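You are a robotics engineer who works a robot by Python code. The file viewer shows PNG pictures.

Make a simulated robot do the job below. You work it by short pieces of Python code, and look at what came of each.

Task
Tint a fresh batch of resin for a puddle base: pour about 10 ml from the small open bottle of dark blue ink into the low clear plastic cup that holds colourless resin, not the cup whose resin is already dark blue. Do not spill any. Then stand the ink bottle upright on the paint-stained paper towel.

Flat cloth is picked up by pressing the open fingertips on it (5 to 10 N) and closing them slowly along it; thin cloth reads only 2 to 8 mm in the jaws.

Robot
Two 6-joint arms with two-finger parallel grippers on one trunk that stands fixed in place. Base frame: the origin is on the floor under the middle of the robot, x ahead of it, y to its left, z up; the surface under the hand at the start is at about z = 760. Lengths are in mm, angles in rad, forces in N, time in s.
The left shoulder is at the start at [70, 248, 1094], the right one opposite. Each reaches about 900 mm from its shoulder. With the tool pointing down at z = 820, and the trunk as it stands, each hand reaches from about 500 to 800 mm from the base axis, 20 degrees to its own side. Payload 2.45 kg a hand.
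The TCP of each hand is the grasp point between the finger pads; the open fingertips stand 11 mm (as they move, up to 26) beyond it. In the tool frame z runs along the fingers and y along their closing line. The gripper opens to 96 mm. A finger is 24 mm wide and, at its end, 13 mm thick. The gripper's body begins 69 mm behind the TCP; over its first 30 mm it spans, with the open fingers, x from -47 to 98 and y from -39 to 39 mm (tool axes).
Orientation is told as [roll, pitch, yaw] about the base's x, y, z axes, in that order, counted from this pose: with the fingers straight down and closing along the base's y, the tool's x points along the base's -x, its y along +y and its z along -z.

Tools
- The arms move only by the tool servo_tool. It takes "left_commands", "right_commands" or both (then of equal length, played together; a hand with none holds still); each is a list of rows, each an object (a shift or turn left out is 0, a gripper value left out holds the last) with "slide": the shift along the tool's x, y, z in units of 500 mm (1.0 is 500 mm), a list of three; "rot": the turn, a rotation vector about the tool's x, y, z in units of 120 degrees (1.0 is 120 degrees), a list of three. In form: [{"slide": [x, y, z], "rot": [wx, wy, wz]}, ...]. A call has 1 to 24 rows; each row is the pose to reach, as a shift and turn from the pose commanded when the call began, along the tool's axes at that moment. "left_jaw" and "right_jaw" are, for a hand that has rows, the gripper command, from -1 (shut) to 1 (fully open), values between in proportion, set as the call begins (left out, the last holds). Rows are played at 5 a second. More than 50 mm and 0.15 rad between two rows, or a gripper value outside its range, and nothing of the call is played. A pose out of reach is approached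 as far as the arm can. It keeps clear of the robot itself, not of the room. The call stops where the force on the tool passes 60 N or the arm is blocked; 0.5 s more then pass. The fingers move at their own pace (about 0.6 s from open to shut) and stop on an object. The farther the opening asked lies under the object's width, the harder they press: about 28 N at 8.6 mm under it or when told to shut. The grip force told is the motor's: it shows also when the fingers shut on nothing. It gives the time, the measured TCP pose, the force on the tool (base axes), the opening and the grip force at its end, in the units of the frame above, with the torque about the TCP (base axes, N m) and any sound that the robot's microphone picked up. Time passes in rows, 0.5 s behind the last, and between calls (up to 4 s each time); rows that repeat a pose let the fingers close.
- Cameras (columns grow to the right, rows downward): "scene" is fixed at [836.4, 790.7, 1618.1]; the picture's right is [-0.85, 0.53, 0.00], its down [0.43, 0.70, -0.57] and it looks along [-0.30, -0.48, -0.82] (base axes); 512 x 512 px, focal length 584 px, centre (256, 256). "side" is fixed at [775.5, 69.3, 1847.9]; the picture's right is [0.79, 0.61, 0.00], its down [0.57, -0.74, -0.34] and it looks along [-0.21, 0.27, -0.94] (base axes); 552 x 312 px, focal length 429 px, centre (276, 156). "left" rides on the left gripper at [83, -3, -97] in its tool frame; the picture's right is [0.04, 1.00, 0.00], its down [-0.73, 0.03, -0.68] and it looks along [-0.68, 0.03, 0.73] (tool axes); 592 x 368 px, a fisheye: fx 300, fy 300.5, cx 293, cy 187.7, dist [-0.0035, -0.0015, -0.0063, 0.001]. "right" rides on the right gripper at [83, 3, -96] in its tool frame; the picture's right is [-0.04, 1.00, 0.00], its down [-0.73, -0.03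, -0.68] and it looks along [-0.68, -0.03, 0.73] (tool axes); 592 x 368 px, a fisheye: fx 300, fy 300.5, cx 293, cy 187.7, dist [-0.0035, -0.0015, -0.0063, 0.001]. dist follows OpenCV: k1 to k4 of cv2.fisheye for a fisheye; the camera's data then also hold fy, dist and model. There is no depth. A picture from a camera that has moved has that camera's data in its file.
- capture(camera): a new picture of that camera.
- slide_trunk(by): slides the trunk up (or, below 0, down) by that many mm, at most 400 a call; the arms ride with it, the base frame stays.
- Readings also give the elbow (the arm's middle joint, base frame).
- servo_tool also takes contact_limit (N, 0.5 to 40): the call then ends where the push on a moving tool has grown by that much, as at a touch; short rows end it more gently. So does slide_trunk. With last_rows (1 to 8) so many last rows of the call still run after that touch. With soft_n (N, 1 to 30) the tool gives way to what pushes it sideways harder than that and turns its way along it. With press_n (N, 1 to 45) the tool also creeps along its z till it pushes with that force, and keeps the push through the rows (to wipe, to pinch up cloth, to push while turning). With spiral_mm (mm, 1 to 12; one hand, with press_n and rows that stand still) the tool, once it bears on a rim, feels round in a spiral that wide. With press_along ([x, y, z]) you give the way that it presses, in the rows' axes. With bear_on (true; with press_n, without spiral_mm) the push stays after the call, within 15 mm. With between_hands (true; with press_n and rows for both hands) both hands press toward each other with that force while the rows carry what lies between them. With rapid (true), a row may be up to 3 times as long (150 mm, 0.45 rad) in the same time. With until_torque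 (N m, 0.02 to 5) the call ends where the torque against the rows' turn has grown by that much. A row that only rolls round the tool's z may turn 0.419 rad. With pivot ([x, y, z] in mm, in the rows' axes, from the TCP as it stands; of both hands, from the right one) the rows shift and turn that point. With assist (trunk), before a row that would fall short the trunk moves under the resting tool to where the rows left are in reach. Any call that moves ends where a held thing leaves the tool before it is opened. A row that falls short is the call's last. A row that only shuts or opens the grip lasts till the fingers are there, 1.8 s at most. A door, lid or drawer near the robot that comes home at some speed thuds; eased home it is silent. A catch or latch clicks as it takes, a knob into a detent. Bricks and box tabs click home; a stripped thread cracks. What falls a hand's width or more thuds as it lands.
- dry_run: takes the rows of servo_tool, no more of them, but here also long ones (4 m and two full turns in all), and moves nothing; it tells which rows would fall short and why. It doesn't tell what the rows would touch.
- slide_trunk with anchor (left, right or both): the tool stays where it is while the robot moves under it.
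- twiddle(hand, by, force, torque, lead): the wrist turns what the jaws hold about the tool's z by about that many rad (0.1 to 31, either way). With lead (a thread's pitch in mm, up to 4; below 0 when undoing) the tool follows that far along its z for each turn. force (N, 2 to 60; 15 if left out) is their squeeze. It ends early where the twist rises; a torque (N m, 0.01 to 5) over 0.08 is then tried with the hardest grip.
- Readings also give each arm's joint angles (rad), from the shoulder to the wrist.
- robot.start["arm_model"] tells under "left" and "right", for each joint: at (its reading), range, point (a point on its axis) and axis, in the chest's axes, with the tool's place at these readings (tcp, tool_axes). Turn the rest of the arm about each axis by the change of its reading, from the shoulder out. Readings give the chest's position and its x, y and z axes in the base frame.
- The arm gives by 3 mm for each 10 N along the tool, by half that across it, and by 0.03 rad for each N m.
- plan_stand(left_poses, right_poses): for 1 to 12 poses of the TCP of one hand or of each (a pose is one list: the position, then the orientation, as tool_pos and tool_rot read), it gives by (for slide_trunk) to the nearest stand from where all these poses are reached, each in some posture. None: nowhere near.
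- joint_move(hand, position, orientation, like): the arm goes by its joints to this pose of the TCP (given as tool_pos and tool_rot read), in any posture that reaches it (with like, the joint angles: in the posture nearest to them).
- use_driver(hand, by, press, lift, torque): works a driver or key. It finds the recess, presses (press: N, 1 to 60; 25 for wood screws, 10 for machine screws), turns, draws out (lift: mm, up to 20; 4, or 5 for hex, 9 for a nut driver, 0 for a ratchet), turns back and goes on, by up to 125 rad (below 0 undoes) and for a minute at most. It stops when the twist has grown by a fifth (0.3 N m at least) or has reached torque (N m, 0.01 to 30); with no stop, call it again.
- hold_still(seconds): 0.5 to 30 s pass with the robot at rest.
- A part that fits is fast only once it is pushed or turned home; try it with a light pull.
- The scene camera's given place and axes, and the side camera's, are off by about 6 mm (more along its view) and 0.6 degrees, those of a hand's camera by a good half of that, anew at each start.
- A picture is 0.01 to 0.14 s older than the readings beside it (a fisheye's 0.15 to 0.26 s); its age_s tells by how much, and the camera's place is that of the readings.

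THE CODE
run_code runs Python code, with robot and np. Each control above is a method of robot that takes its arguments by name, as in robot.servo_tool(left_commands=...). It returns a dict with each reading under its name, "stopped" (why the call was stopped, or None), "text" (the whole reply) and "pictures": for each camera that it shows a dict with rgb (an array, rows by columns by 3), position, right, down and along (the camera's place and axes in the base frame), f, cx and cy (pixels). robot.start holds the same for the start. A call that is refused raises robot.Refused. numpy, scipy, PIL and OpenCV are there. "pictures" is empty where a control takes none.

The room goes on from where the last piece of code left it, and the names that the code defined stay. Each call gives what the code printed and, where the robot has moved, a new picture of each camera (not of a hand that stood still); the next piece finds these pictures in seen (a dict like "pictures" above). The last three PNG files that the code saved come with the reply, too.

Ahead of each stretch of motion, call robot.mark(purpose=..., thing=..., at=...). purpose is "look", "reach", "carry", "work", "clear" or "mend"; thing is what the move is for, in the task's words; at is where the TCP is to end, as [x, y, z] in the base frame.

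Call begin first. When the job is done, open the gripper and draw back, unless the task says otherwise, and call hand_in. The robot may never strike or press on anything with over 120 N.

Request:
begin()

```text
The code runs in /workdir/runs/start0.
time_s: 0.0
left_tool_pos: [680.3, 248.2, 1009.7]
left_tool_rot: [0.003, -0.002, 0.002]
left_wrist_force: [-0.3, 0.1, -0.2]
left_wrist_torque: [0.0, 0.0, 0.01]
left_opening: 95.8
left_finger_force: 0.1
left_joint angles: [2.276, 0.0, 0.0, 1.114, -0.002, -1.157, 0.002]
left_elbow: [375.5, 246.1, 1313.2]
right_tool_pos: [679.4, -248.8, 1010.5]
right_tool_rot: [0.0, 0.003, -0.003]
right_wrist_force: [0.5, 0.1, 0.3]
right_wrist_torque: [0.03, 0.01, -0.04]
right_opening: 95.9
right_finger_force: 0.0
right_joint angles: [2.278, 0.0, 0.0, 1.114, -0.002, -1.161, 0.002]
right_elbow: [378.5, -246.6, 1314.3]
trunk travel left (down, up): [-579.0, 261.0]
chest position: [4.2, -0.3, 1094.9]
chest axes: [[1.0, 0.0, -0.0049], [0.0, 1.0, 0.0], [0.0049, 0.0, 1.0]]
at 0 s; pictures: scene, right, left, side
```

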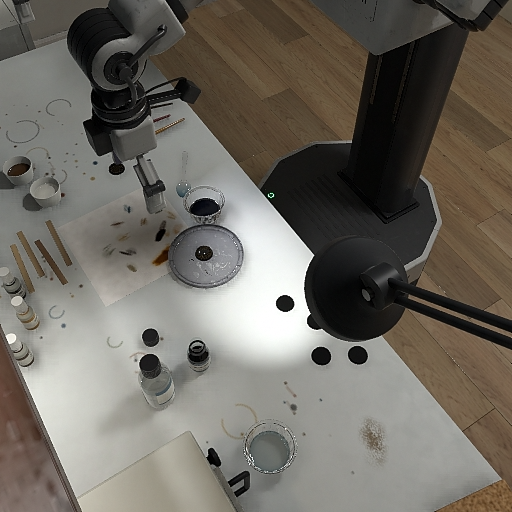

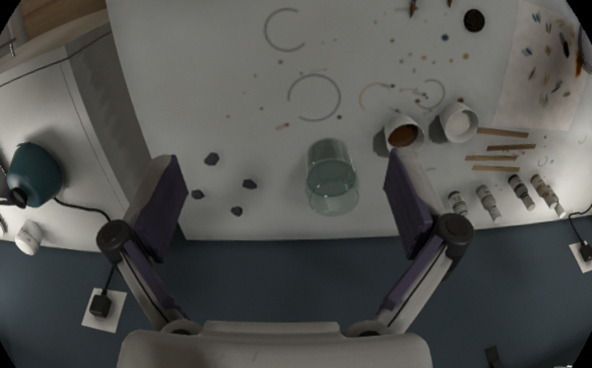

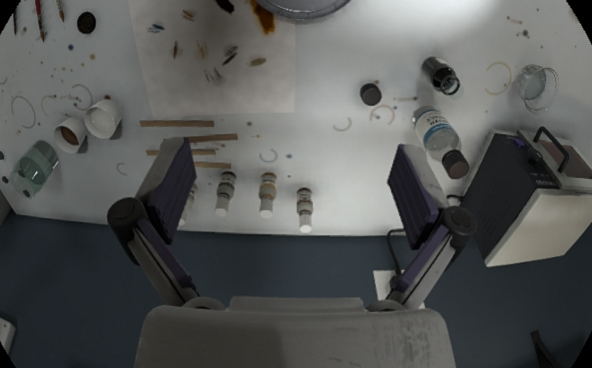

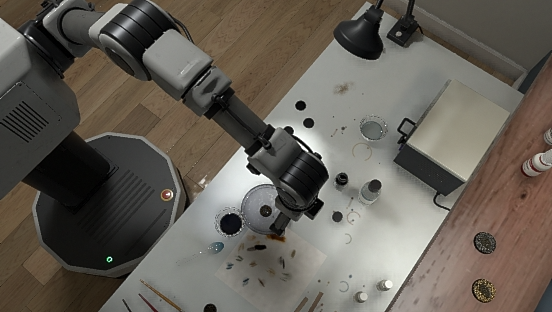

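```python
from PIL import Image
import cv2, json
S=robot.start
print(S.keys())
for k,p in S['pictures'].items():
    print(k,{a:(b if a!='rgb' else b.shape) for a,b in p.items()})
print(json.dumps(S['arm_model'],default=str))
def crop(p,box,s,name):
    im=Image.fromarray(p['rgb']).crop(box)
    im=im.resize((im.width*s,im.height*s),Image.BICUBIC); im.save(name)
P=S['pictures']
crop(P['scene'],(110,300,330,512),5,'a.png')
crop(P['side'],(300,90,440,240),7,'b.png')
crop(P['left'],(340,20,592,200),4,'c.png')
```

```text
dict_keys(['stopped', 'text', 'time_s', 'left_tool_pos', 'left_tool_rot', 'left_wrist_force', 'left_wrist_torque', 'left_opening', 'left_finger_force', 'left_joint angles', 'left_elbow', 'right_tool_pos', 'right_tool_rot', 'right_wrist_force', 'right_wrist_torque', 'right_opening', 'right_finger_force', 'right_joint angles', 'right_elbow', 'trunk travel left (down, up)', 'chest position', 'chest axes', 'pictures', 'arm_model'])
scene {'position': array([ 836.4,  790.7, 1618.1]), 'right': array([-0.8488,  0.5288,  0.    ]), 'down': array([ 0.435 ,  0.6982, -0.5685]), 'along': array([-0.3006, -0.4826, -0.8227]), 'f': 584.2, 'cx': 256.0, 'cy': 256.0, 'age_s': 0.118, 'rgb': (512, 512, 3)}
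right {'position': array([ 596.7, -244.4, 1105.7]), 'right': array([ 0.0413,  0.9992, -0.0015]), 'down': array([ 0.7344, -0.0293,  0.6781]), 'along': array([ 0.6775, -0.0291, -0.7349]), 'f': 300.0, 'cx': 293.0, 'cy': 187.7, 'fy': 300.5, 'dist': array([-0.0035, -0.0015, -0.0063,  0.001 ]), 'model': 'fisheye', 'age_s': 0.171, 'rgb': (368, 592, 3)}
left {'position': array([ 596.7,  245. , 1105.4]), 'right': array([-0.0412,  0.9992,  0.0016]), 'down': array([0.7327, 0.0291, 0.68  ]), 'along': array([ 0.6794,  0.0292, -0.7333]), 'f': 300.0, 'cx': 293.0, 'cy': 187.7, 'fy': 300.5, 'dist': array([-0.0035, -0.0015, -0.0063,  0.001 ]), 'model': 'fisheye', 'age_s': 0.234, 'rgb': (368, 592, 3)}
side {'position': array([ 775.5,   69.3, 1847.9]), 'right': array([0.7906, 0.6123, 0.    ]), 'down': array([ 0.5748, -0.7421, -0.3447]), 'along': array([-0.2111,  0.2726, -0.9387]), 'f': 428.6, 'cx': 276.0, 'cy': 156.0, 'age_s': 0.09, 'rgb': (312, 552, 3)}
{"left": {"at": [2.27626, -0.00017, 0.0, 1.11422, -0.00157, -1.15698, 0.00175], "range": [[-1.15192, 2.96706], [-0.40143, 2.56563], [0.0, 0.0], [0.03491, 2.51327], [-2.86234, 2.86234], [-2.00713, 2.00713], [-3.00197, 3.00197]], "point": [[64.7, 175.9, 0.6], [64.7, 248.2, 0.6], [150.1, 248.2, 74.1], [369.8, 248.2, 222.1], [473.5, 248.1, 211.5], [668.1, 248.1, 128.3], [668.7, 248.2, 73.3]], "axis": [[0.0, -1.0, 0.0], [-0.6521, 0.0, 0.7581], [0.0, 0.0, 0.0], [0.0001, 1.0, 0.0001], [-0.9196, 0.0001, 0.3929], [-0.0007, -1.0, -0.0015], [-0.0101, -0.0015, 0.9999]], "slides": [false, false, false, false, false, false, false], "tcp": [670.2, 248.4, -78.2], "tool_axes": [[-0.9999, -0.0011, -0.0101], [-0.0011, 1.0, 0.0015], [0.0101, 0.0015, -0.9999]]}, "right": {"at": [2.27765, 0.0, 0.0, 1.11369, -0.00087, -1.16012, 0.00122], "range": [[-1.15192, 2.96706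], [-0.40143, 2.56563], [0.0, 0.0], [0.03491, 2.51327], [-2.86234, 2.86234], [-2.00713, 2.00713], [-3.00197, 3.00197]], "point": [[64.7, -175.9, 0.6], [64.7, -248.2, 0.6], [150.0, -248.3, 74.2], [369.5, -248.3, 222.6], [473.2, -248.3, 212.1], [668.0, -248.3, 129.3], [668.5, -248.3, 74.3]], "axis": [[0.0, -1.0, 0.0], [0.6532, 0.0, -0.7572], [0.0, 0.0, 0.0], [0.0, 1.0, 0.0001], [0.9203, 0.0, -0.3912], [0.0003, -1.0, 0.0008], [0.0087, -0.0008, -1.0]], "slides": [false, false, false, false, false, false, false], "tcp": [669.8, -248.4, -77.3], "tool_axes": [[-1.0, 0.001, -0.0087], [0.001, 1.0, -0.0008], [0.0087, -0.0008, -1.0]]}}
at 0 s; pictures: a.png, b.png, c.png
```

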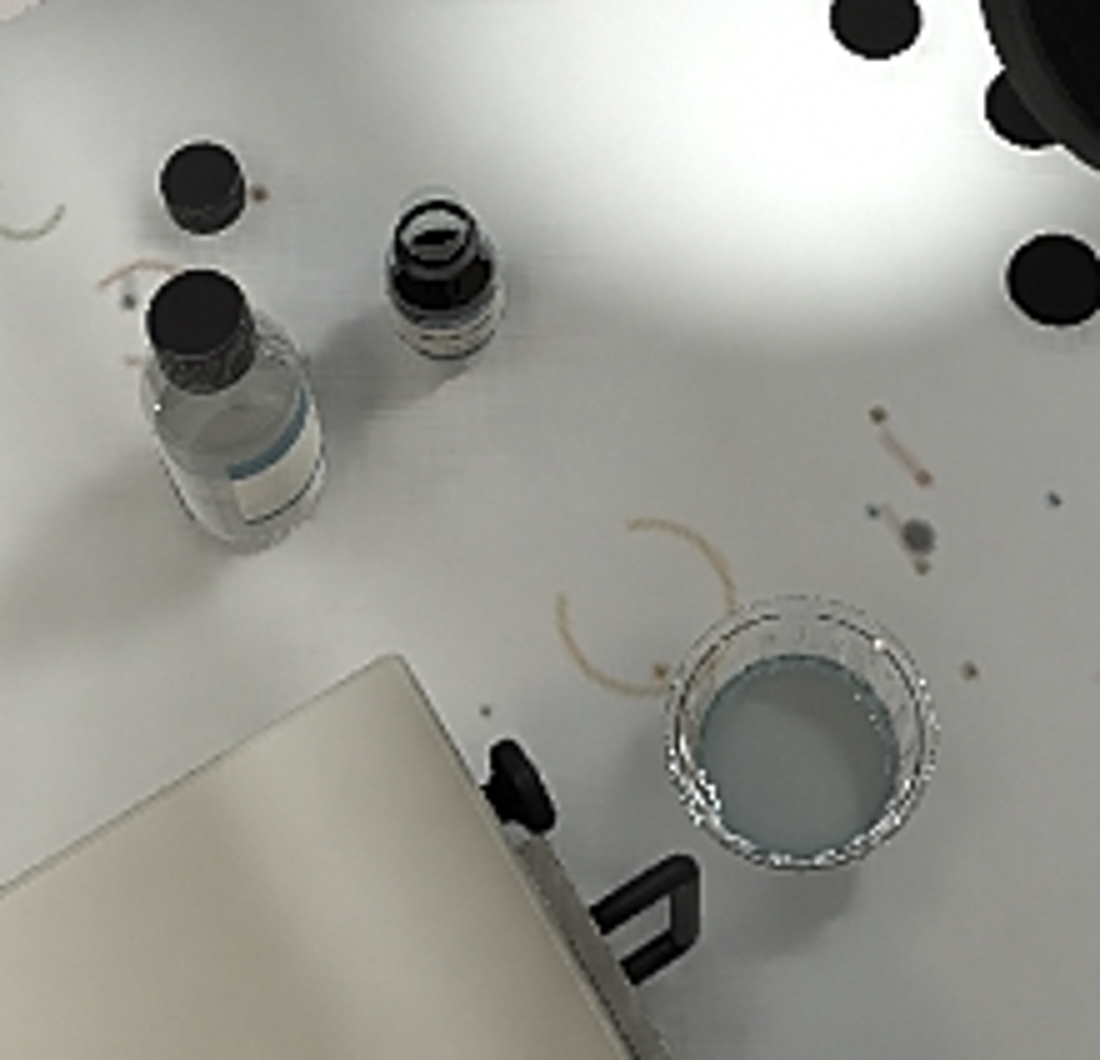

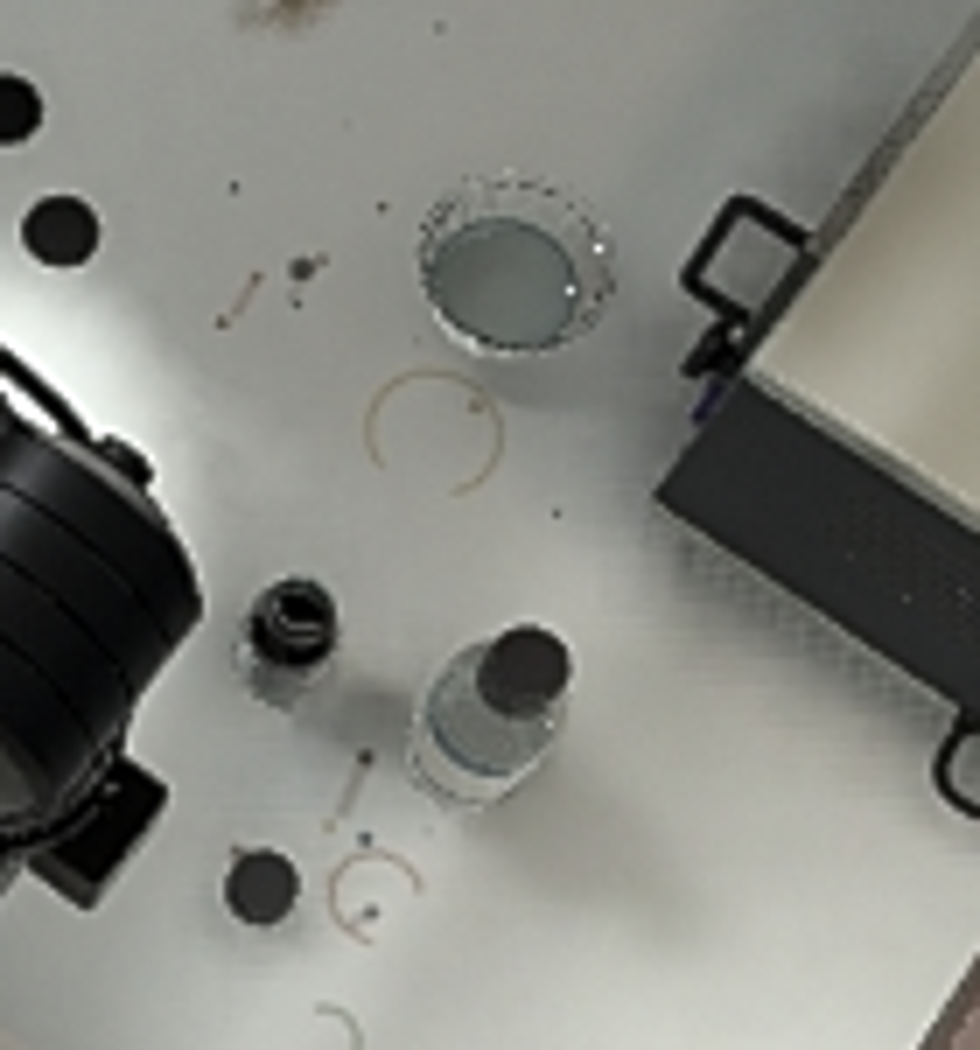

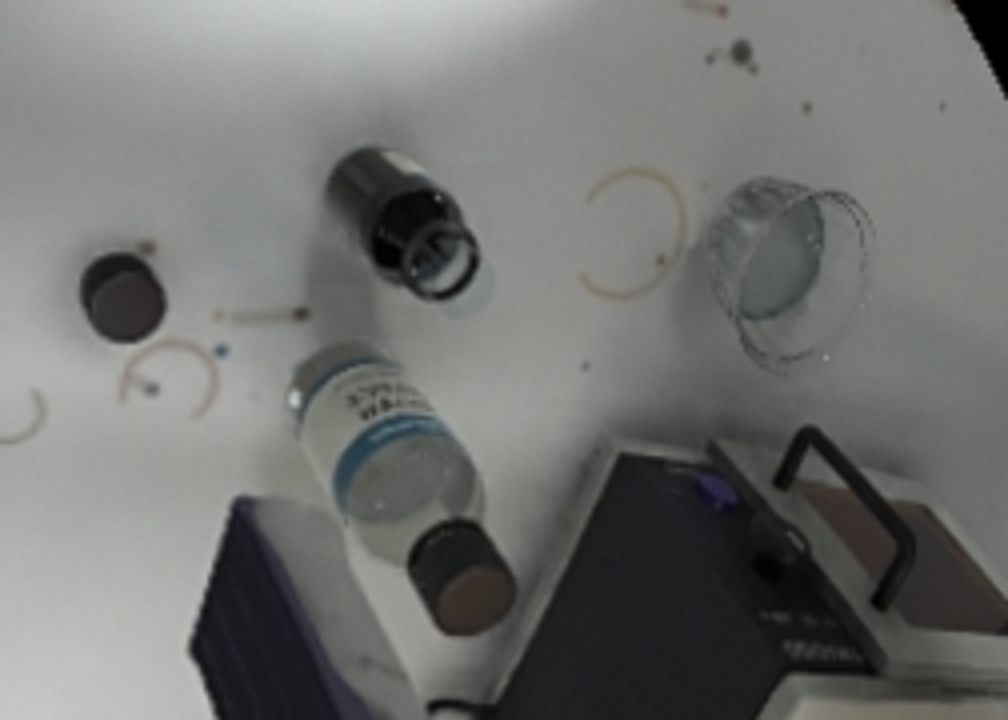

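```python
from scipy.spatial.transform import Rotation as Rot
from scipy.optimize import least_squares
def ray(p,u,v):
    if p.get('model')=='fisheye':
        K=np.array([[p['f'],0,p['cx']],[0,p['fy'],p['cy']],[0,0,1.]])
        x,y=cv2.fisheye.undistortPoints(np.array([[[u,v]]],float),K,np.array(p['dist'],float))[0,0]
    else:
        x,y=(u-p['cx'])/p['f'],(v-p['cy'])/p['f']
    d=x*np.array(p['right'])+y*np.array(p['down'])+np.array(p['along'])
    return np.array(p['position'],float),d/np.linalg.norm(d)
def proj(p,X):
    X=np.atleast_2d(np.array(X,float))-np.array(p['position'])
    x,y,z=X@np.array(p['right']),X@np.array(p['down']),X@np.array(p['along'])
    if p.get('model')=='fisheye':
        r=np.hypot(x,y); th=np.arctan2(r,z); k=p['dist']
        td=th*(1+k[0]*th**2+k[1]*th**4+k[2]*th**6+k[3]*th**8)
        return np.c_[p['cx']+p['f']*td*x/np.maximum(r,1e-9),p['cy']+p['fy']*td*y/np.maximum(r,1e-9)]
    return np.c_[p['cx']+p['f']*x/z,p['cy']+p['f']*y/z]
def onz(p,u,v,z):
    o,d=ray(p,u,v); return o+d*(z-o[2])/d[2]
def tri(obs):
    A=np.zeros((3,3));b=np.zeros(3);R=[]
    for p,u,v in obs:
        o,d=ray(p,u,v);M=np.eye(3)-np.outer(d,d);A+=M;b+=M@o;R.append((o,M))
    X=np.linalg.solve(A,b)
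    return X.round(1),[round(float(np.linalg.norm(M@(X-o))),1) for o,M in R]
def avg(cam,n=6):
    ps=[robot.capture(camera=cam)['pictures'][cam] for i in range(n)]
    p=dict(ps[-1]); p['rgbf']=np.mean([q['rgb'].astype(float) for q in ps],0); p['rgb']=p['rgbf'].round().astype(np.uint8); return p
A0={c:avg(c) for c in ['scene','side','left']}
def crop(p,box,s,name,gamma=1.0):
    a=(255*(p['rgb']/255.)**gamma).astype(np.uint8)
    im=Image.fromarray(a).crop(box)
    im=im.resize((im.width*s,im.height*s),Image.BICUBIC); im.save(name); return im
crop(A0['scene'],(0,0,512,512),2,'a.png')
crop(A0['side'],(180,0,552,312),3,'b.png')
crop(A0['left'],(0,0,592,368),2,'c.png',0.7)
print(robot.capture(camera='scene')['text'])
```

```text
taken
at 0 s; pictures: a.png, b.png, c.png
```

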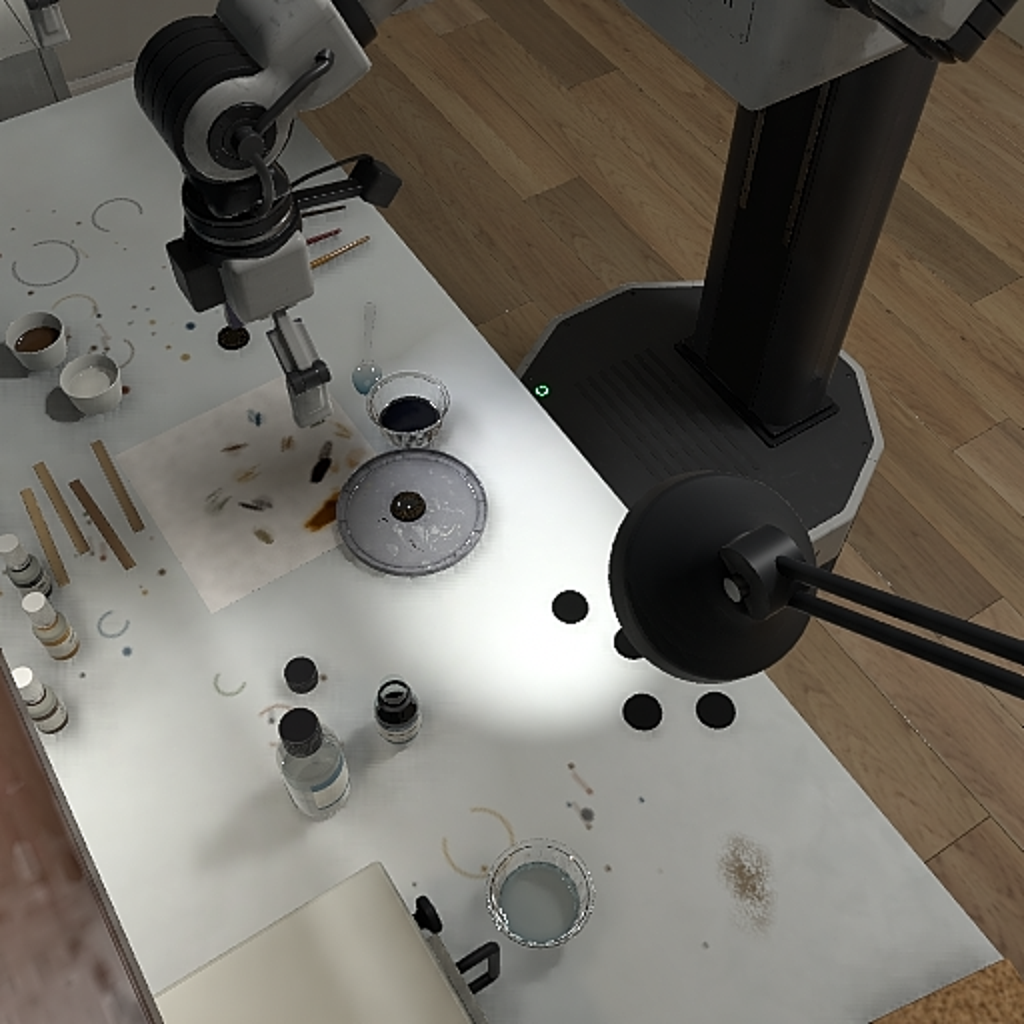

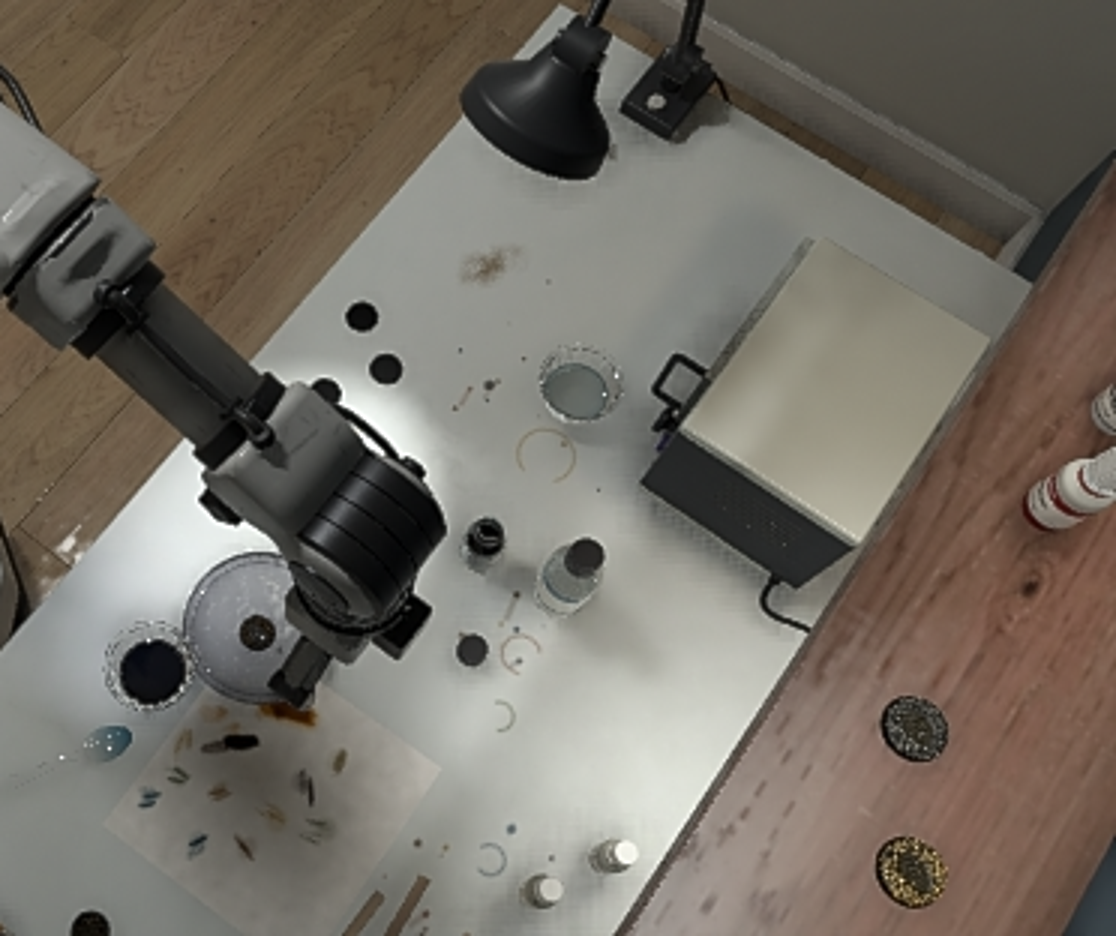

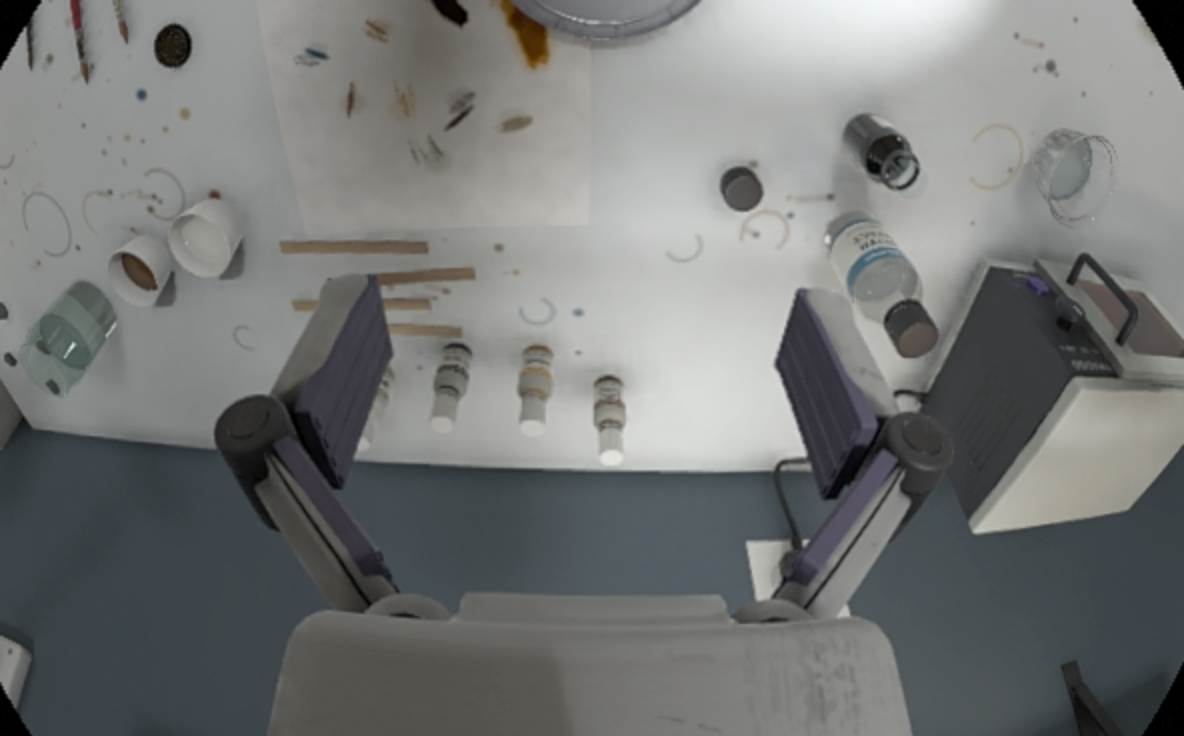

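```python
sc,sd,lf=A0['scene'],A0['side'],A0['left']
a=lambda u,v:(sc,110+u/5,300+v/5)
b=lambda u,v:(sd,300+u/7,90+v/7)
c=lambda u,v:(lf,340+u/4,20+v/4)
a2=lambda u,v:(sc,u/2,v/2)
b2=lambda u,v:(sd,180+u/3,v/3)
c2=lambda u,v:(lf,u/2,v/2)
pts={
'greyspot':[a(917,537),b(302,269),c(741,51)],
'ringdot':[a(660,670),b(476,406),c(661,260)],
'dot2':[a(486,711),b(556,513),c(585,366)],
'dot3':[a(970,670),b(382,207),c(807,107)],
'dotcap':[a(260,194),b(236,851),c(147,247)],
'bluedot':[a2(127,651),b2(511,829),c2(578,312)],
'towelc':[a2(213,612),b2(441,770),c2(588,224)],
'stain':[a2(263,536),b2(340,760),c2(516,124)],
'dot4':[a2(162,572),b2(417,843),c2(499,247)],
'dot5':[a2(705,945),b2(548,282),c2(1075,19)][:2],
'disc1':[a2(642,712),b2(386,369)],
'disc2':[a2(715,710),b2(362,316)],
'cap top':[a(201,178),b(263,885),c(128,305)],
'ink mouth':[a(435,234),b(302,610),c(443,262)],
'big top':[a(197,313),b(530,662),c(474,597)],
'cup rim':[a(802,733),b(517,264),c(806,278)],
'cup liquid':[a(797,755),b(502,282),c(778,258)],
'box corner top':[a(395,655),b(748,372),c2(1075,379)],
'box corner bot':[b(655,495),c(612,440)],
'box handle':[a(690,865),b(690,277),c(810,432)],
}
for k,o in pts.items(): print(k,*tri(o),[onz(*q,760).round(0)[:2] for q in o])
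```

```text
greyspot [623.7 557.6 766. ] [2.1, 6.0, 5.5] [array([622., 554.]), array([628., 563.]), array([619., 561.])]
ringdot [709.5 551.7 764.6] [3.1, 6.2, 6.2] [array([709., 547.]), array([715., 557.]), array([704., 554.])]
dot2 [758.2 535.1 762.9] [3.5, 5.8, 6.4] [array([759., 531.]), array([763., 539.]), array([753., 537.])]
dot3 [633.3 599.1 765.5] [2.2, 6.2, 5.3] [array([632., 596.]), array([638., 605.]), array([629., 603.])]
dotcap [737.8 352.7 765.3] [4.5, 4.8, 7.2] [array([739., 345.]), array([742., 356.]), array([733., 356.])]
bluedot [863.6 246.4 760.9] [7.3, 4.0, 8.4] [array([866., 238.]), array([867., 248.]), array([855., 250.])]
towelc [789.7 250.4 763.5] [6.2, 5.0, 8.4] [array([791., 241.]), array([795., 252.]), array([783., 255.])]
stain [720.5 205.4 767.9] [6.5, 3.5, 8.3] [array([722., 193.]), array([724., 207.]), array([716., 209.])]
dot4 [809.7 191.  762. ] [7.4, 3.5, 8.6] [array([812., 181.]), array([813., 192.]), array([802., 196.])]
dot5 [610.6 678.8 773.8] [2.6, 2.6] [array([604., 677.]), array([611., 686.])]
disc1 [544.6 512.1 776. ] [1.6, 1.6] [array([537., 507.]), array([543., 518.])]
disc2 [495.5 541.4 777.4] [1.5, 1.5] [array([487., 536.]), array([493., 549.])]
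cap top [752.8 345.2 778.7] [5.0, 5.0, 7.8] [array([753., 330.]), array([757., 351.]), array([753., 353.])]
ink mouth [707.  422.  823.7] [3.9, 6.1, 6.9] [array([698., 388.]), array([708., 447.]), array([723., 461.])]
big top [782.1 435.  877. ] [5.2, 5.6, 7.0] [array([775., 372.]), array([788., 483.]), array([864., 531.])]
cup rim [690.5 596.3 795.8] [2.8, 6.9, 6.0] [array([684., 585.]), array([694., 617.]), array([694., 635.])]
cup liquid [690.7 596.  778. ] [2.4, 4.9, 5.3] [array([688., 589.]), array([694., 607.]), array([690., 615.])]
box corner top [783.7 555.1 903.1] [4.7, 6.5, 6.4] [array([773., 502.]), array([791., 634.]), array([902., 767.])]
box corner bot [788.9 574.8 748.3] [1.2, 1.2] [array([789., 568.]), array([782., 565.])]
box handle [742.3 616.7 815.6] [6.7, 12.3, 7.5] [array([731., 599.]), array([751., 654.]), array([761., 679.])]
at 0 s; pictures: none, as the robot has not moved
```

```python
for k,o in {'lamp rim c':[a2(705,575),b2(532,125)],'lamp top':[a2(765,565),b2(585,35)],'cam':[a2(378,182),b2(222,505)],'darkbox':[a2(190,268),b2(408,625)],'wrist':[a2(215,110),b2(370,540)]}.items(): print(k,*tri(o))
crop(sc,(170,325,230,385),16,'a.png',0.6)
crop(lf,(410,45,480,110),14,'b.png',0.55)
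crop(sc,(50,0,230,230),5,'c.png',0.6)
```

```text
lamp rim c [ 589.2  578.9 1112.6] [0.1, 0.1]
lamp top [ 593.   614.2 1173. ] [0.3, 0.3]
cam [ 594.3  237.6 1123.3] [1.5, 1.5]
darkbox [ 725.7  246.1 1122.9] [0.1, 0.1]
wrist [ 689.4  246.7 1220. ] [1.8, 1.8]
at 0 s; pictures: a.png, b.png, c.png
```

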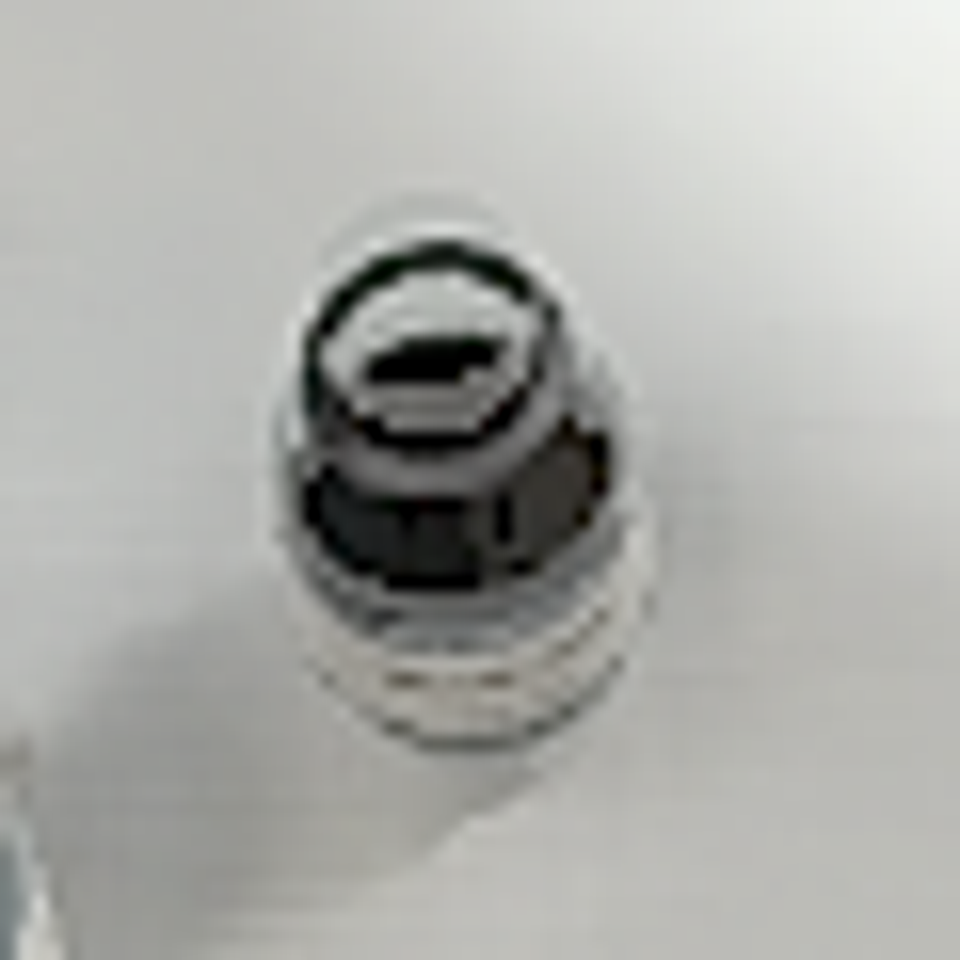

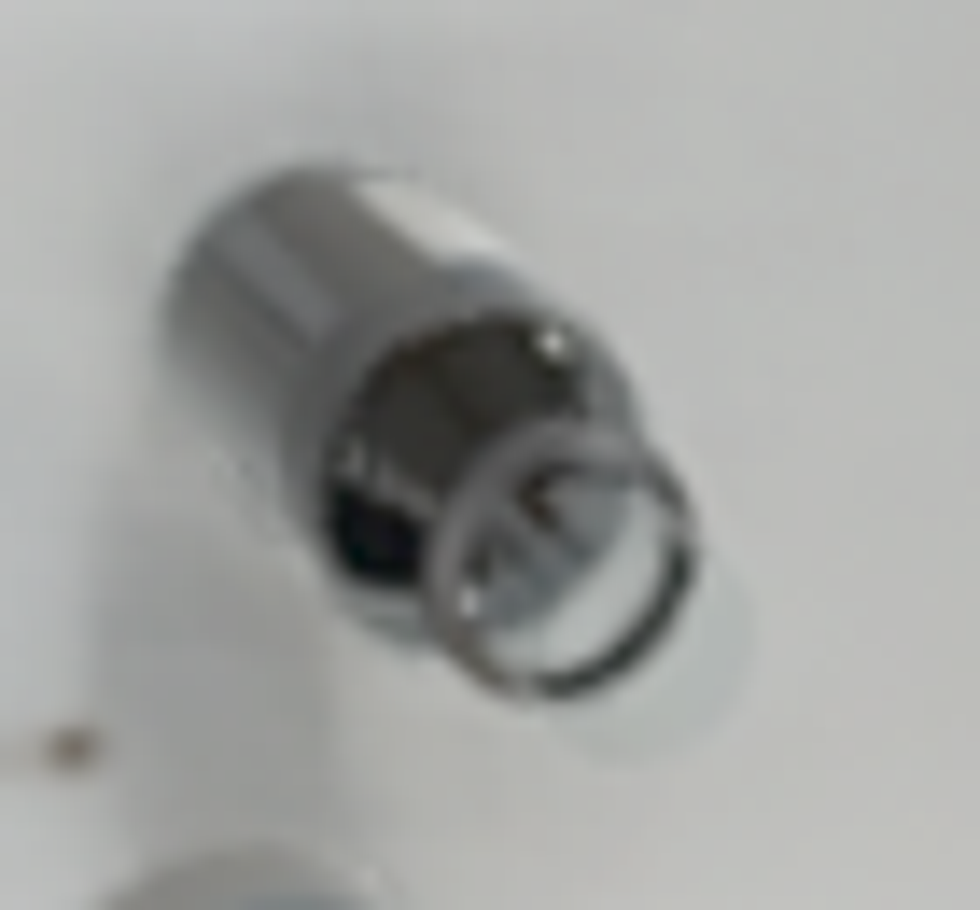

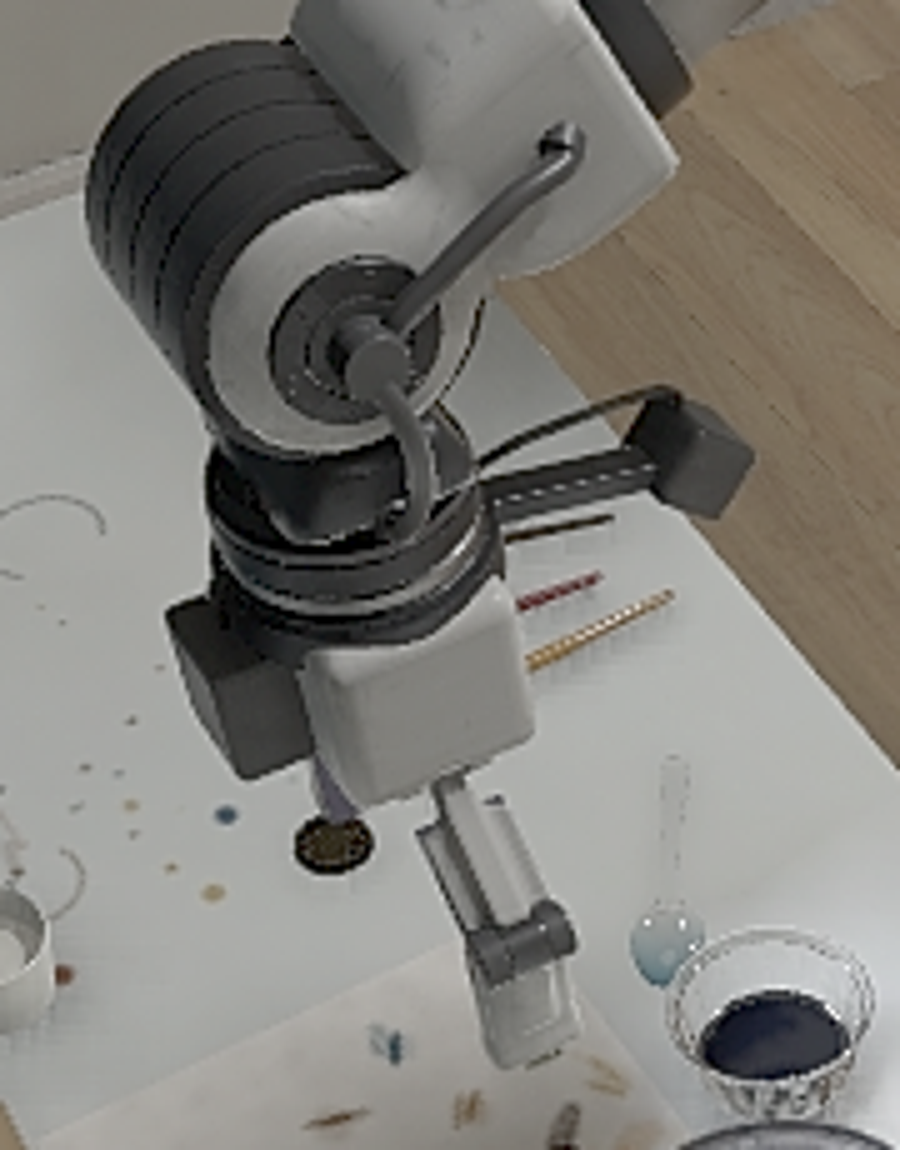

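```python
flat=['greyspot','ringdot','dot2','dot3','dotcap','bluedot','towelc','stain','dot4','dot5']
other=['cap top','ink mouth','big top','disc1','disc2']
def adj(p,d):
    q=dict(p);R=Rot.from_rotvec(d[3:6]).as_matrix()
    q['position']=np.array(p['position'])+d[:3]
    for k in('right','down','along'): q[k]=R@np.array(p[k])
    return q
cams=[sc,sd,lf]; idx={id(p):i for i,p in enumerate(cams)}
names=flat+other
def res(x):
    cs=[adj(p,x[6*i:6*i+6]) for i,p in enumerate(cams)]; zt=x[18]; r=[(zt-760)/4]
    for i in range(3):
        s=1 if i<2 else .55
        r+=list(x[6*i:6*i+3]/(5*s))+list(x[6*i+3:6*i+6]/(0.007*s))
    for j,k in enumerate(names):
        X=x[19+3*j:22+3*j]
        if k in flat: r.append((X[2]-zt)/0.2)
        for p,u,v in pts[k]: r+=list((proj(cs[idx[id(p)]],X)[0]-[u,v])/0.4)
    return np.array(r)
x0=np.r_[np.zeros(18),760,np.concatenate([tri(pts[k])[0] for k in names])]
so=least_squares(res,x0,x_scale='jac');print(so.cost,so.x[:18].reshape(3,6).round(3),so.x[18])
cs=[adj(p,so.x[6*i:6*i+6]) for i,p in enumerate(cams)]
for k,o in pts.items(): print(k,*tri([(cs[idx[id(p)]],u,v) for p,u,v in o]))
print('true mouth',tri([(cs[0],170+425/16,325+305/16),(cs[2],410+640/14,45+650/14)]))
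AM=S['arm_model']['left']; CH=np.array(S['chest position']); CA=np.array(S['chest axes']).T
def fk(q,dz=0):
    R=np.eye(3);t=np.zeros(3);J=[]
    for i in range(7):
        p=np.array(AM['point'][i]);ax=np.array(AM['axis'][i]);J.append(R@p+t)
        if i==2: continue
        Ri=Rot.from_rotvec(ax/np.linalg.norm(ax)*(q[i]-AM['at'][i])).as_matrix()
        t=t+R@(p-Ri@p);R=R@Ri
    W=lambda v:CA@v+CH+[0,0,dz]
    return W(R@np.array(AM['tcp'])+t),CA@R@np.array(AM['tool_axes']).T,[W(j) for j in J]
def ik(p,R,q0,dz=0):
    def f(q):
        pp,RR,_=fk(q,dz);return np.r_[(pp-p)/100,Rot.from_matrix(RR@R.T).as_rotvec(),1e-3*(q-q0)]
    s=least_squares(f,q0);return s.x,np.abs(s.fun[:6]).max()
R0=np.diag([-1.,1,-1])
def Rrpy(r): return Rot.from_euler('xyz',r).as_matrix()@R0
def rpy(R): return Rot.from_matrix(R@R0.T).as_euler('xyz')
D=np.deg2rad
def Rtool(az,al,roll=0): return Rrpy([0,-D(al),D(az)])@Rot.from_rotvec([0,0,D(roll)]).as_matrix()
print(fk(np.array(AM['at']))[0])
```

```text
8.531694981970062 [[-3.950e-01  3.389e+00 -3.178e+00  7.000e-03  0.000e+00 -6.000e-03]
 [-2.296e+00 -2.027e+00 -2.300e+00  3.000e-03  2.000e-03  4.000e-03]
 [ 8.140e-01 -4.120e-01  3.017e+00 -2.000e-03 -3.000e-03  0.000e+00]] 757.1234705925714
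greyspot [620.8 565.1 757.1] [0.0, 0.2, 0.2]
ringdot [707.8 558.4 757.5] [0.1, 0.2, 0.1]
dot2 [756.8 541.1 756.8] [0.1, 0.2, 0.2]
dot3 [630.6 606.8 757.5] [0.1, 0.2, 0.1]
dotcap [736.5 357.1 756.8] [0.1, 0.3, 0.3]
bluedot [862.1 249.8 756.8] [0.3, 0.3, 0.2]
towelc [788.4 253.6 757.1] [0.8, 0.9, 0.2]
stain [718.9 207.7 758.7] [0.6, 0.6, 0.2]
dot4 [808.2 193.9 756.7] [0.2, 0.3, 0.1]
dot5 [603.2 688.3 756.2] [0.0, 0.0]
disc1 [536.1 519.1 757.4] [0.2, 0.2]
disc2 [485.9 549.  758.3] [0.4, 0.4]
cap top [751.6 349.4 771.1] [0.0, 0.4, 0.4]
ink mouth [705.4 427.4 816.3] [0.3, 0.7, 0.4]
big top [780.9 439.6 873. ] [0.3, 0.6, 0.5]
cup rim [688.6 603.2 789.6] [0.5, 1.0, 0.5]
cup liquid [688.8 603.  771.5] [0.8, 1.5, 0.9]
box corner top [782.3 560.2 900.3] [0.5, 1.0, 0.7]
box corner bot [783.7 567.  761.6] [1.6, 1.6]
box handle [740.8 623.1 810.9] [5.0, 6.1, 3.4]
true mouth (array([706. , 428.3, 828.5]), [0.5, 0.5])
[ 674.01682  248.1     1013.41602]
at 0 s; pictures: none, as the robot has not moved
```

```python
ZT=758.; B=np.array([705.5,427.5,ZT]); CUP=np.array([688.6,603.,791.]); LAMP=np.array([589,585,1118.])
def u(az): return np.array([np.cos(D(az)),np.sin(D(az)),0])
EZ=np.array([0,0,1.])
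def segd(P,a,b):
    t=np.clip((P-a)@(b-a)/((b-a)@(b-a)),0,1);return np.linalg.norm(P-a-t*(b-a))
def pourpose(lip,paz,th,phi,al,hg=30,H=72,rl=10,side=-1,dzg=5):
    # side=-1: pours to the hand's right
    aaz=paz-side*(90-phi);Rg=Rtool(aaz,al);p=u(paz)
    T=Rot.from_rotvec(np.cross(EZ,p)*D(th)).as_matrix()
    off=-(H-hg)*EZ-rl*p-dzg*Rg[:,2]
    return lip+T@off,T@Rg
def show(keys,dz=0,n=4):
    q=np.array(AM['at'])
    for (p0,Ra),(p1,Rb) in zip(keys[:-1],keys[1:]):
        w=Rot.from_matrix(Rb@Ra.T).as_rotvec()
        for k,s in enumerate(np.linspace(0,1,3*n+1)[1:]):
            p=p0+(p1-p0)*s;R=Rot.from_rotvec(w*s).as_matrix()@Ra
            q,e=ik(p,R,q,dz);_,_,J=fk(q,dz)
            if k%3==2: print(p.round(0),np.rad2deg(q[[0,1,3,4,5,6]]).round(0),'e%.3f'%e,'wr',J[5].round(0),'el',J[3].round(0),'lamp %.0f'%segd(LAMP,J[3],J[5]),'cam',(p+R@[90,-3,-107]).round(0))
        print()
p0=np.array(S['left_tool_pos']);Rs=Rrpy(S['left_tool_rot'])
al=45;Rg=Rtool(50,al);pg=B+30*EZ-5*Rg[:,2]
keys=[(p0,Rs),(pg-70*Rg[:,2],Rg),(pg,Rg),(pg+50*EZ,Rg),
 pourpose(CUP+[0,0,65],-20,40,35,al),pourpose(CUP+[0,0,20],-30,70,35,al),pourpose(CUP+[0,0,20],-30,88,35,al)]
show(keys,0,3)
```

```text
[677. 294. 953.] [132.   2.  81. -15. -39.  25.] e0.000 wr [ 631.  264. 1152.] el [ 369.  261. 1323.] lamp 325 cam [ 570.  253. 1033.]
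[674. 341. 897.] [128.   3.  91. -61. -24.  83.] e0.000 wr [ 595.  271. 1075.] el [ 382.  270. 1304.] lamp 315 cam [568. 262. 944.]
[671. 387. 841.] [ 119.    4.   93. -103.  -34.  141.] e0.000 wr [578. 275. 987.] el [ 411.  274. 1252.] lamp 320 cam [584. 278. 853.]

[682. 400. 825.] [ 116.    6.   89. -104.  -33.  140.] e0.000 wr [588. 288. 971.] el [ 418.  284. 1233.] lamp 309 cam [595. 291. 837.]
[693. 412. 808.] [ 113.    7.   85. -104.  -32.  138.] e0.000 wr [599. 300. 954.] el [ 424.  293. 1213.] lamp 300 cam [605. 304. 820.]
[703. 425. 792.] [ 110.    8.   80. -103.  -32.  136.] e0.000 wr [609. 313. 938.] el [ 429.  301. 1193.] lamp 291 cam [616. 316. 804.]

[703. 425. 808.] [ 112.    8.   82. -102.  -32.  134.] e0.000 wr [609. 313. 954.] el [ 425.  302. 1207.] lamp 288 cam [616. 316. 820.]
[703. 425. 825.] [ 114.    8.   83. -100.  -32.  132.] e0.000 wr [609. 313. 971.] el [ 420.  303. 1220.] lamp 285 cam [616. 316. 837.]
[703. 425. 842.] [116.   8.  84. -99. -32. 130.] e0.000 wr [609. 313. 988.] el [ 415.  303. 1233.] lamp 283 cam [616. 316. 854.]

[687. 487. 839.] [116.  16.  78. -83. -33.  97.] e0.000 wr [619. 374. 998.] el [ 407.  349. 1227.] lamp 226 cam [596. 385. 866.]
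[672. 550. 837.] [114.  21.  70. -70. -38.  66.] e0.000 wr [ 631.  433. 1002.] el [ 401.  384. 1209.] lamp 177 cam [580. 453. 880.]
[656. 612. 834.] [109.  25.  59. -61. -46.  40.] e0.000 wr [ 643.  489. 1000.] el [ 399.  409. 1179.] lamp 137 cam [568. 521. 893.]

[655. 615. 826.] [105.  23.  52. -60. -52.  31.] e0.000 wr [660. 481. 983.] el [ 411.  396. 1152.] lamp 155 cam [571. 524. 892.]
[653. 618. 818.] [ 99.  21.  45. -59. -59.  23.] e0.000 wr [675. 472. 962.] el [ 420.  384. 1120.] lamp 176 cam [576. 526. 889.]
[652. 621. 809.] [ 93.  19.  36. -60. -65.  14.] e0.000 wr [686. 463. 938.] el [ 424.  373. 1083.] lamp 200 cam [581. 528. 886.]

[653. 620. 813.] [ 88.  18.  27. -59. -72.   7.] e0.000 wr [698. 456. 930.] el [ 425.  365. 1051.] lamp 216 cam [589. 524. 891.]
[653. 620. 818.] [ 80.  17.  10. -58. -79.  -3.] e0.011 wr [705. 449. 921.] el [ 417.  358. 1000.] lamp 238 cam [596. 519. 896.]
[653. 620. 822.] [ 79.  16.  10. -62. -81.  -5.] e0.044 wr [705. 442. 913.] el [417. 354. 996.] lamp 247 cam [604. 515. 899.]
at 0 s; pictures: none, as the robot has not moved
```

```python
rc=tri([(cs[0],705/2,575/2),(cs[1],180+532/3,125/3)])[0];tp=tri([(cs[0],765/2,565/2),(cs[1],180+585/3,35/3)])[0]
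ax=(rc-tp)/np.linalg.norm(rc-tp);e1=np.cross(ax,EZ);e1/=np.linalg.norm(e1);e2=np.cross(ax,e1)
LP=np.array([rc-ax*h+r*(np.cos(t)*e1+np.sin(t)*e2) for h,r in[(0,55),(15,50),(35,33),(60,20),(0,0)] for t in np.linspace(0,6.28,24)])
print(rc,tp)
def overlay(p,box,s,sets,name,gamma=.7):
    im=np.array(crop(p,box,s,name,gamma))
    for X,col in sets:
        for uu,vv in proj(p,X): cv2.circle(im,(int(round((uu-box[0])*s)),int(round((vv-box[1])*s))),1,col,-1)
    Image.fromarray(im).save(name)
overlay(cs[1],(310,0,430,90),8,[(LP,(255,0,0))],'a.png')
overlay(cs[0],(280,210,440,360),6,[(LP,(255,0,0))],'b.png')
def segd(P,a,b):
    t=np.clip((LP-a)@(b-a)/((b-a)@(b-a)),0,1);return np.linalg.norm(LP-a-t[:,None]*(b-a),axis=1).min()
keys=[(p0,Rs),(pg-70*Rg[:,2],Rg),(pg+50*EZ,Rg),
 pourpose(CUP+[0,0,70],-35,40,30,al),pourpose(CUP+[0,0,20],-58,70,30,al),pourpose(CUP+[0,0,20],-58,88,30,al)]
show(keys,0,3)
```

```text
[ 582.4  584.8 1101.4] [ 586.3  620.2 1162.9]
[677. 294. 953.] [132.   2.  81. -15. -39.  25.] e0.000 wr [ 631.  264. 1152.] el [ 369.  261. 1323.] lamp 277 cam [ 570.  253. 1033.]
[674. 341. 897.] [128.   3.  91. -61. -24.  83.] e0.000 wr [ 595.  271. 1075.] el [ 382.  270. 1304.] lamp 267 cam [568. 262. 944.]
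[671. 387. 841.] [ 119.    4.   93. -103.  -34.  141.] e0.000 wr [578. 275. 987.] el [ 411.  274. 1252.] lamp 273 cam [584. 278. 853.]

[682. 400. 841.] [ 118.    6.   90. -102.  -33.  138.] e0.000 wr [588. 288. 987.] el [ 412.  285. 1246.] lamp 260 cam [595. 291. 853.]
[693. 412. 841.] [ 117.    7.   87. -101.  -32.  134.] e0.000 wr [599. 300. 987.] el [ 414.  294. 1240.] lamp 248 cam [605. 304. 853.]
[703. 425. 842.] [116.   8.  84. -99. -32. 130.] e0.000 wr [609. 313. 988.] el [ 415.  303. 1233.] lamp 237 cam [616. 316. 854.]

[689. 490. 841.] [117.  16.  80. -91. -32. 101.] e0.000 wr [612. 376. 995.] el [ 405.  353. 1229.] lamp 181 cam [591. 393. 864.]
[674. 555. 840.] [116.  23.  74. -83. -34.  71.] e0.000 wr [615. 437. 999.] el [ 395.  393. 1217.] lamp 133 cam [570. 469. 877.]
[659. 620. 839.] [113.  28.  67. -76. -38.  44.] e0.000 wr [618. 495. 998.] el [ 387.  423. 1196.] lamp 97 cam [553. 545. 891.]

[661. 625. 829.] [110.  26.  65. -83. -40.  40.] e0.000 wr [621. 486. 976.] el [ 396.  415. 1181.] lamp 113 cam [552. 557. 885.]
[663. 630. 819.] [107.  25.  65. -90. -41.  36.] e0.000 wr [620. 478. 952.] el [ 402.  409. 1165.] lamp 129 cam [553. 569. 880.]
[665. 635. 809.] [104.  25.  64. -98. -43.  33.] e0.000 wr [617. 473. 927.] el [ 407.  405. 1149.] lamp 143 cam [555. 581. 876.]

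[665. 635. 813.] [103.  23.  63. -98. -48.  31.] e0.000 wr [623. 463. 919.] el [ 413.  396. 1140.] lamp 153 cam [559. 574. 881.]
[665. 635. 817.] [101.  22.  61. -99. -52.  28.] e0.000 wr [629. 454. 910.] el [ 417.  387. 1130.] lamp 164 cam [563. 568. 885.]
[665. 634. 821.] [  99.   21.   59. -100.  -57.   26.] e0.000 wr [634. 446. 900.] el [ 421.  380. 1119.] lamp 175 cam [567. 561. 889.]
at 0 s; pictures: a.png, b.png
```

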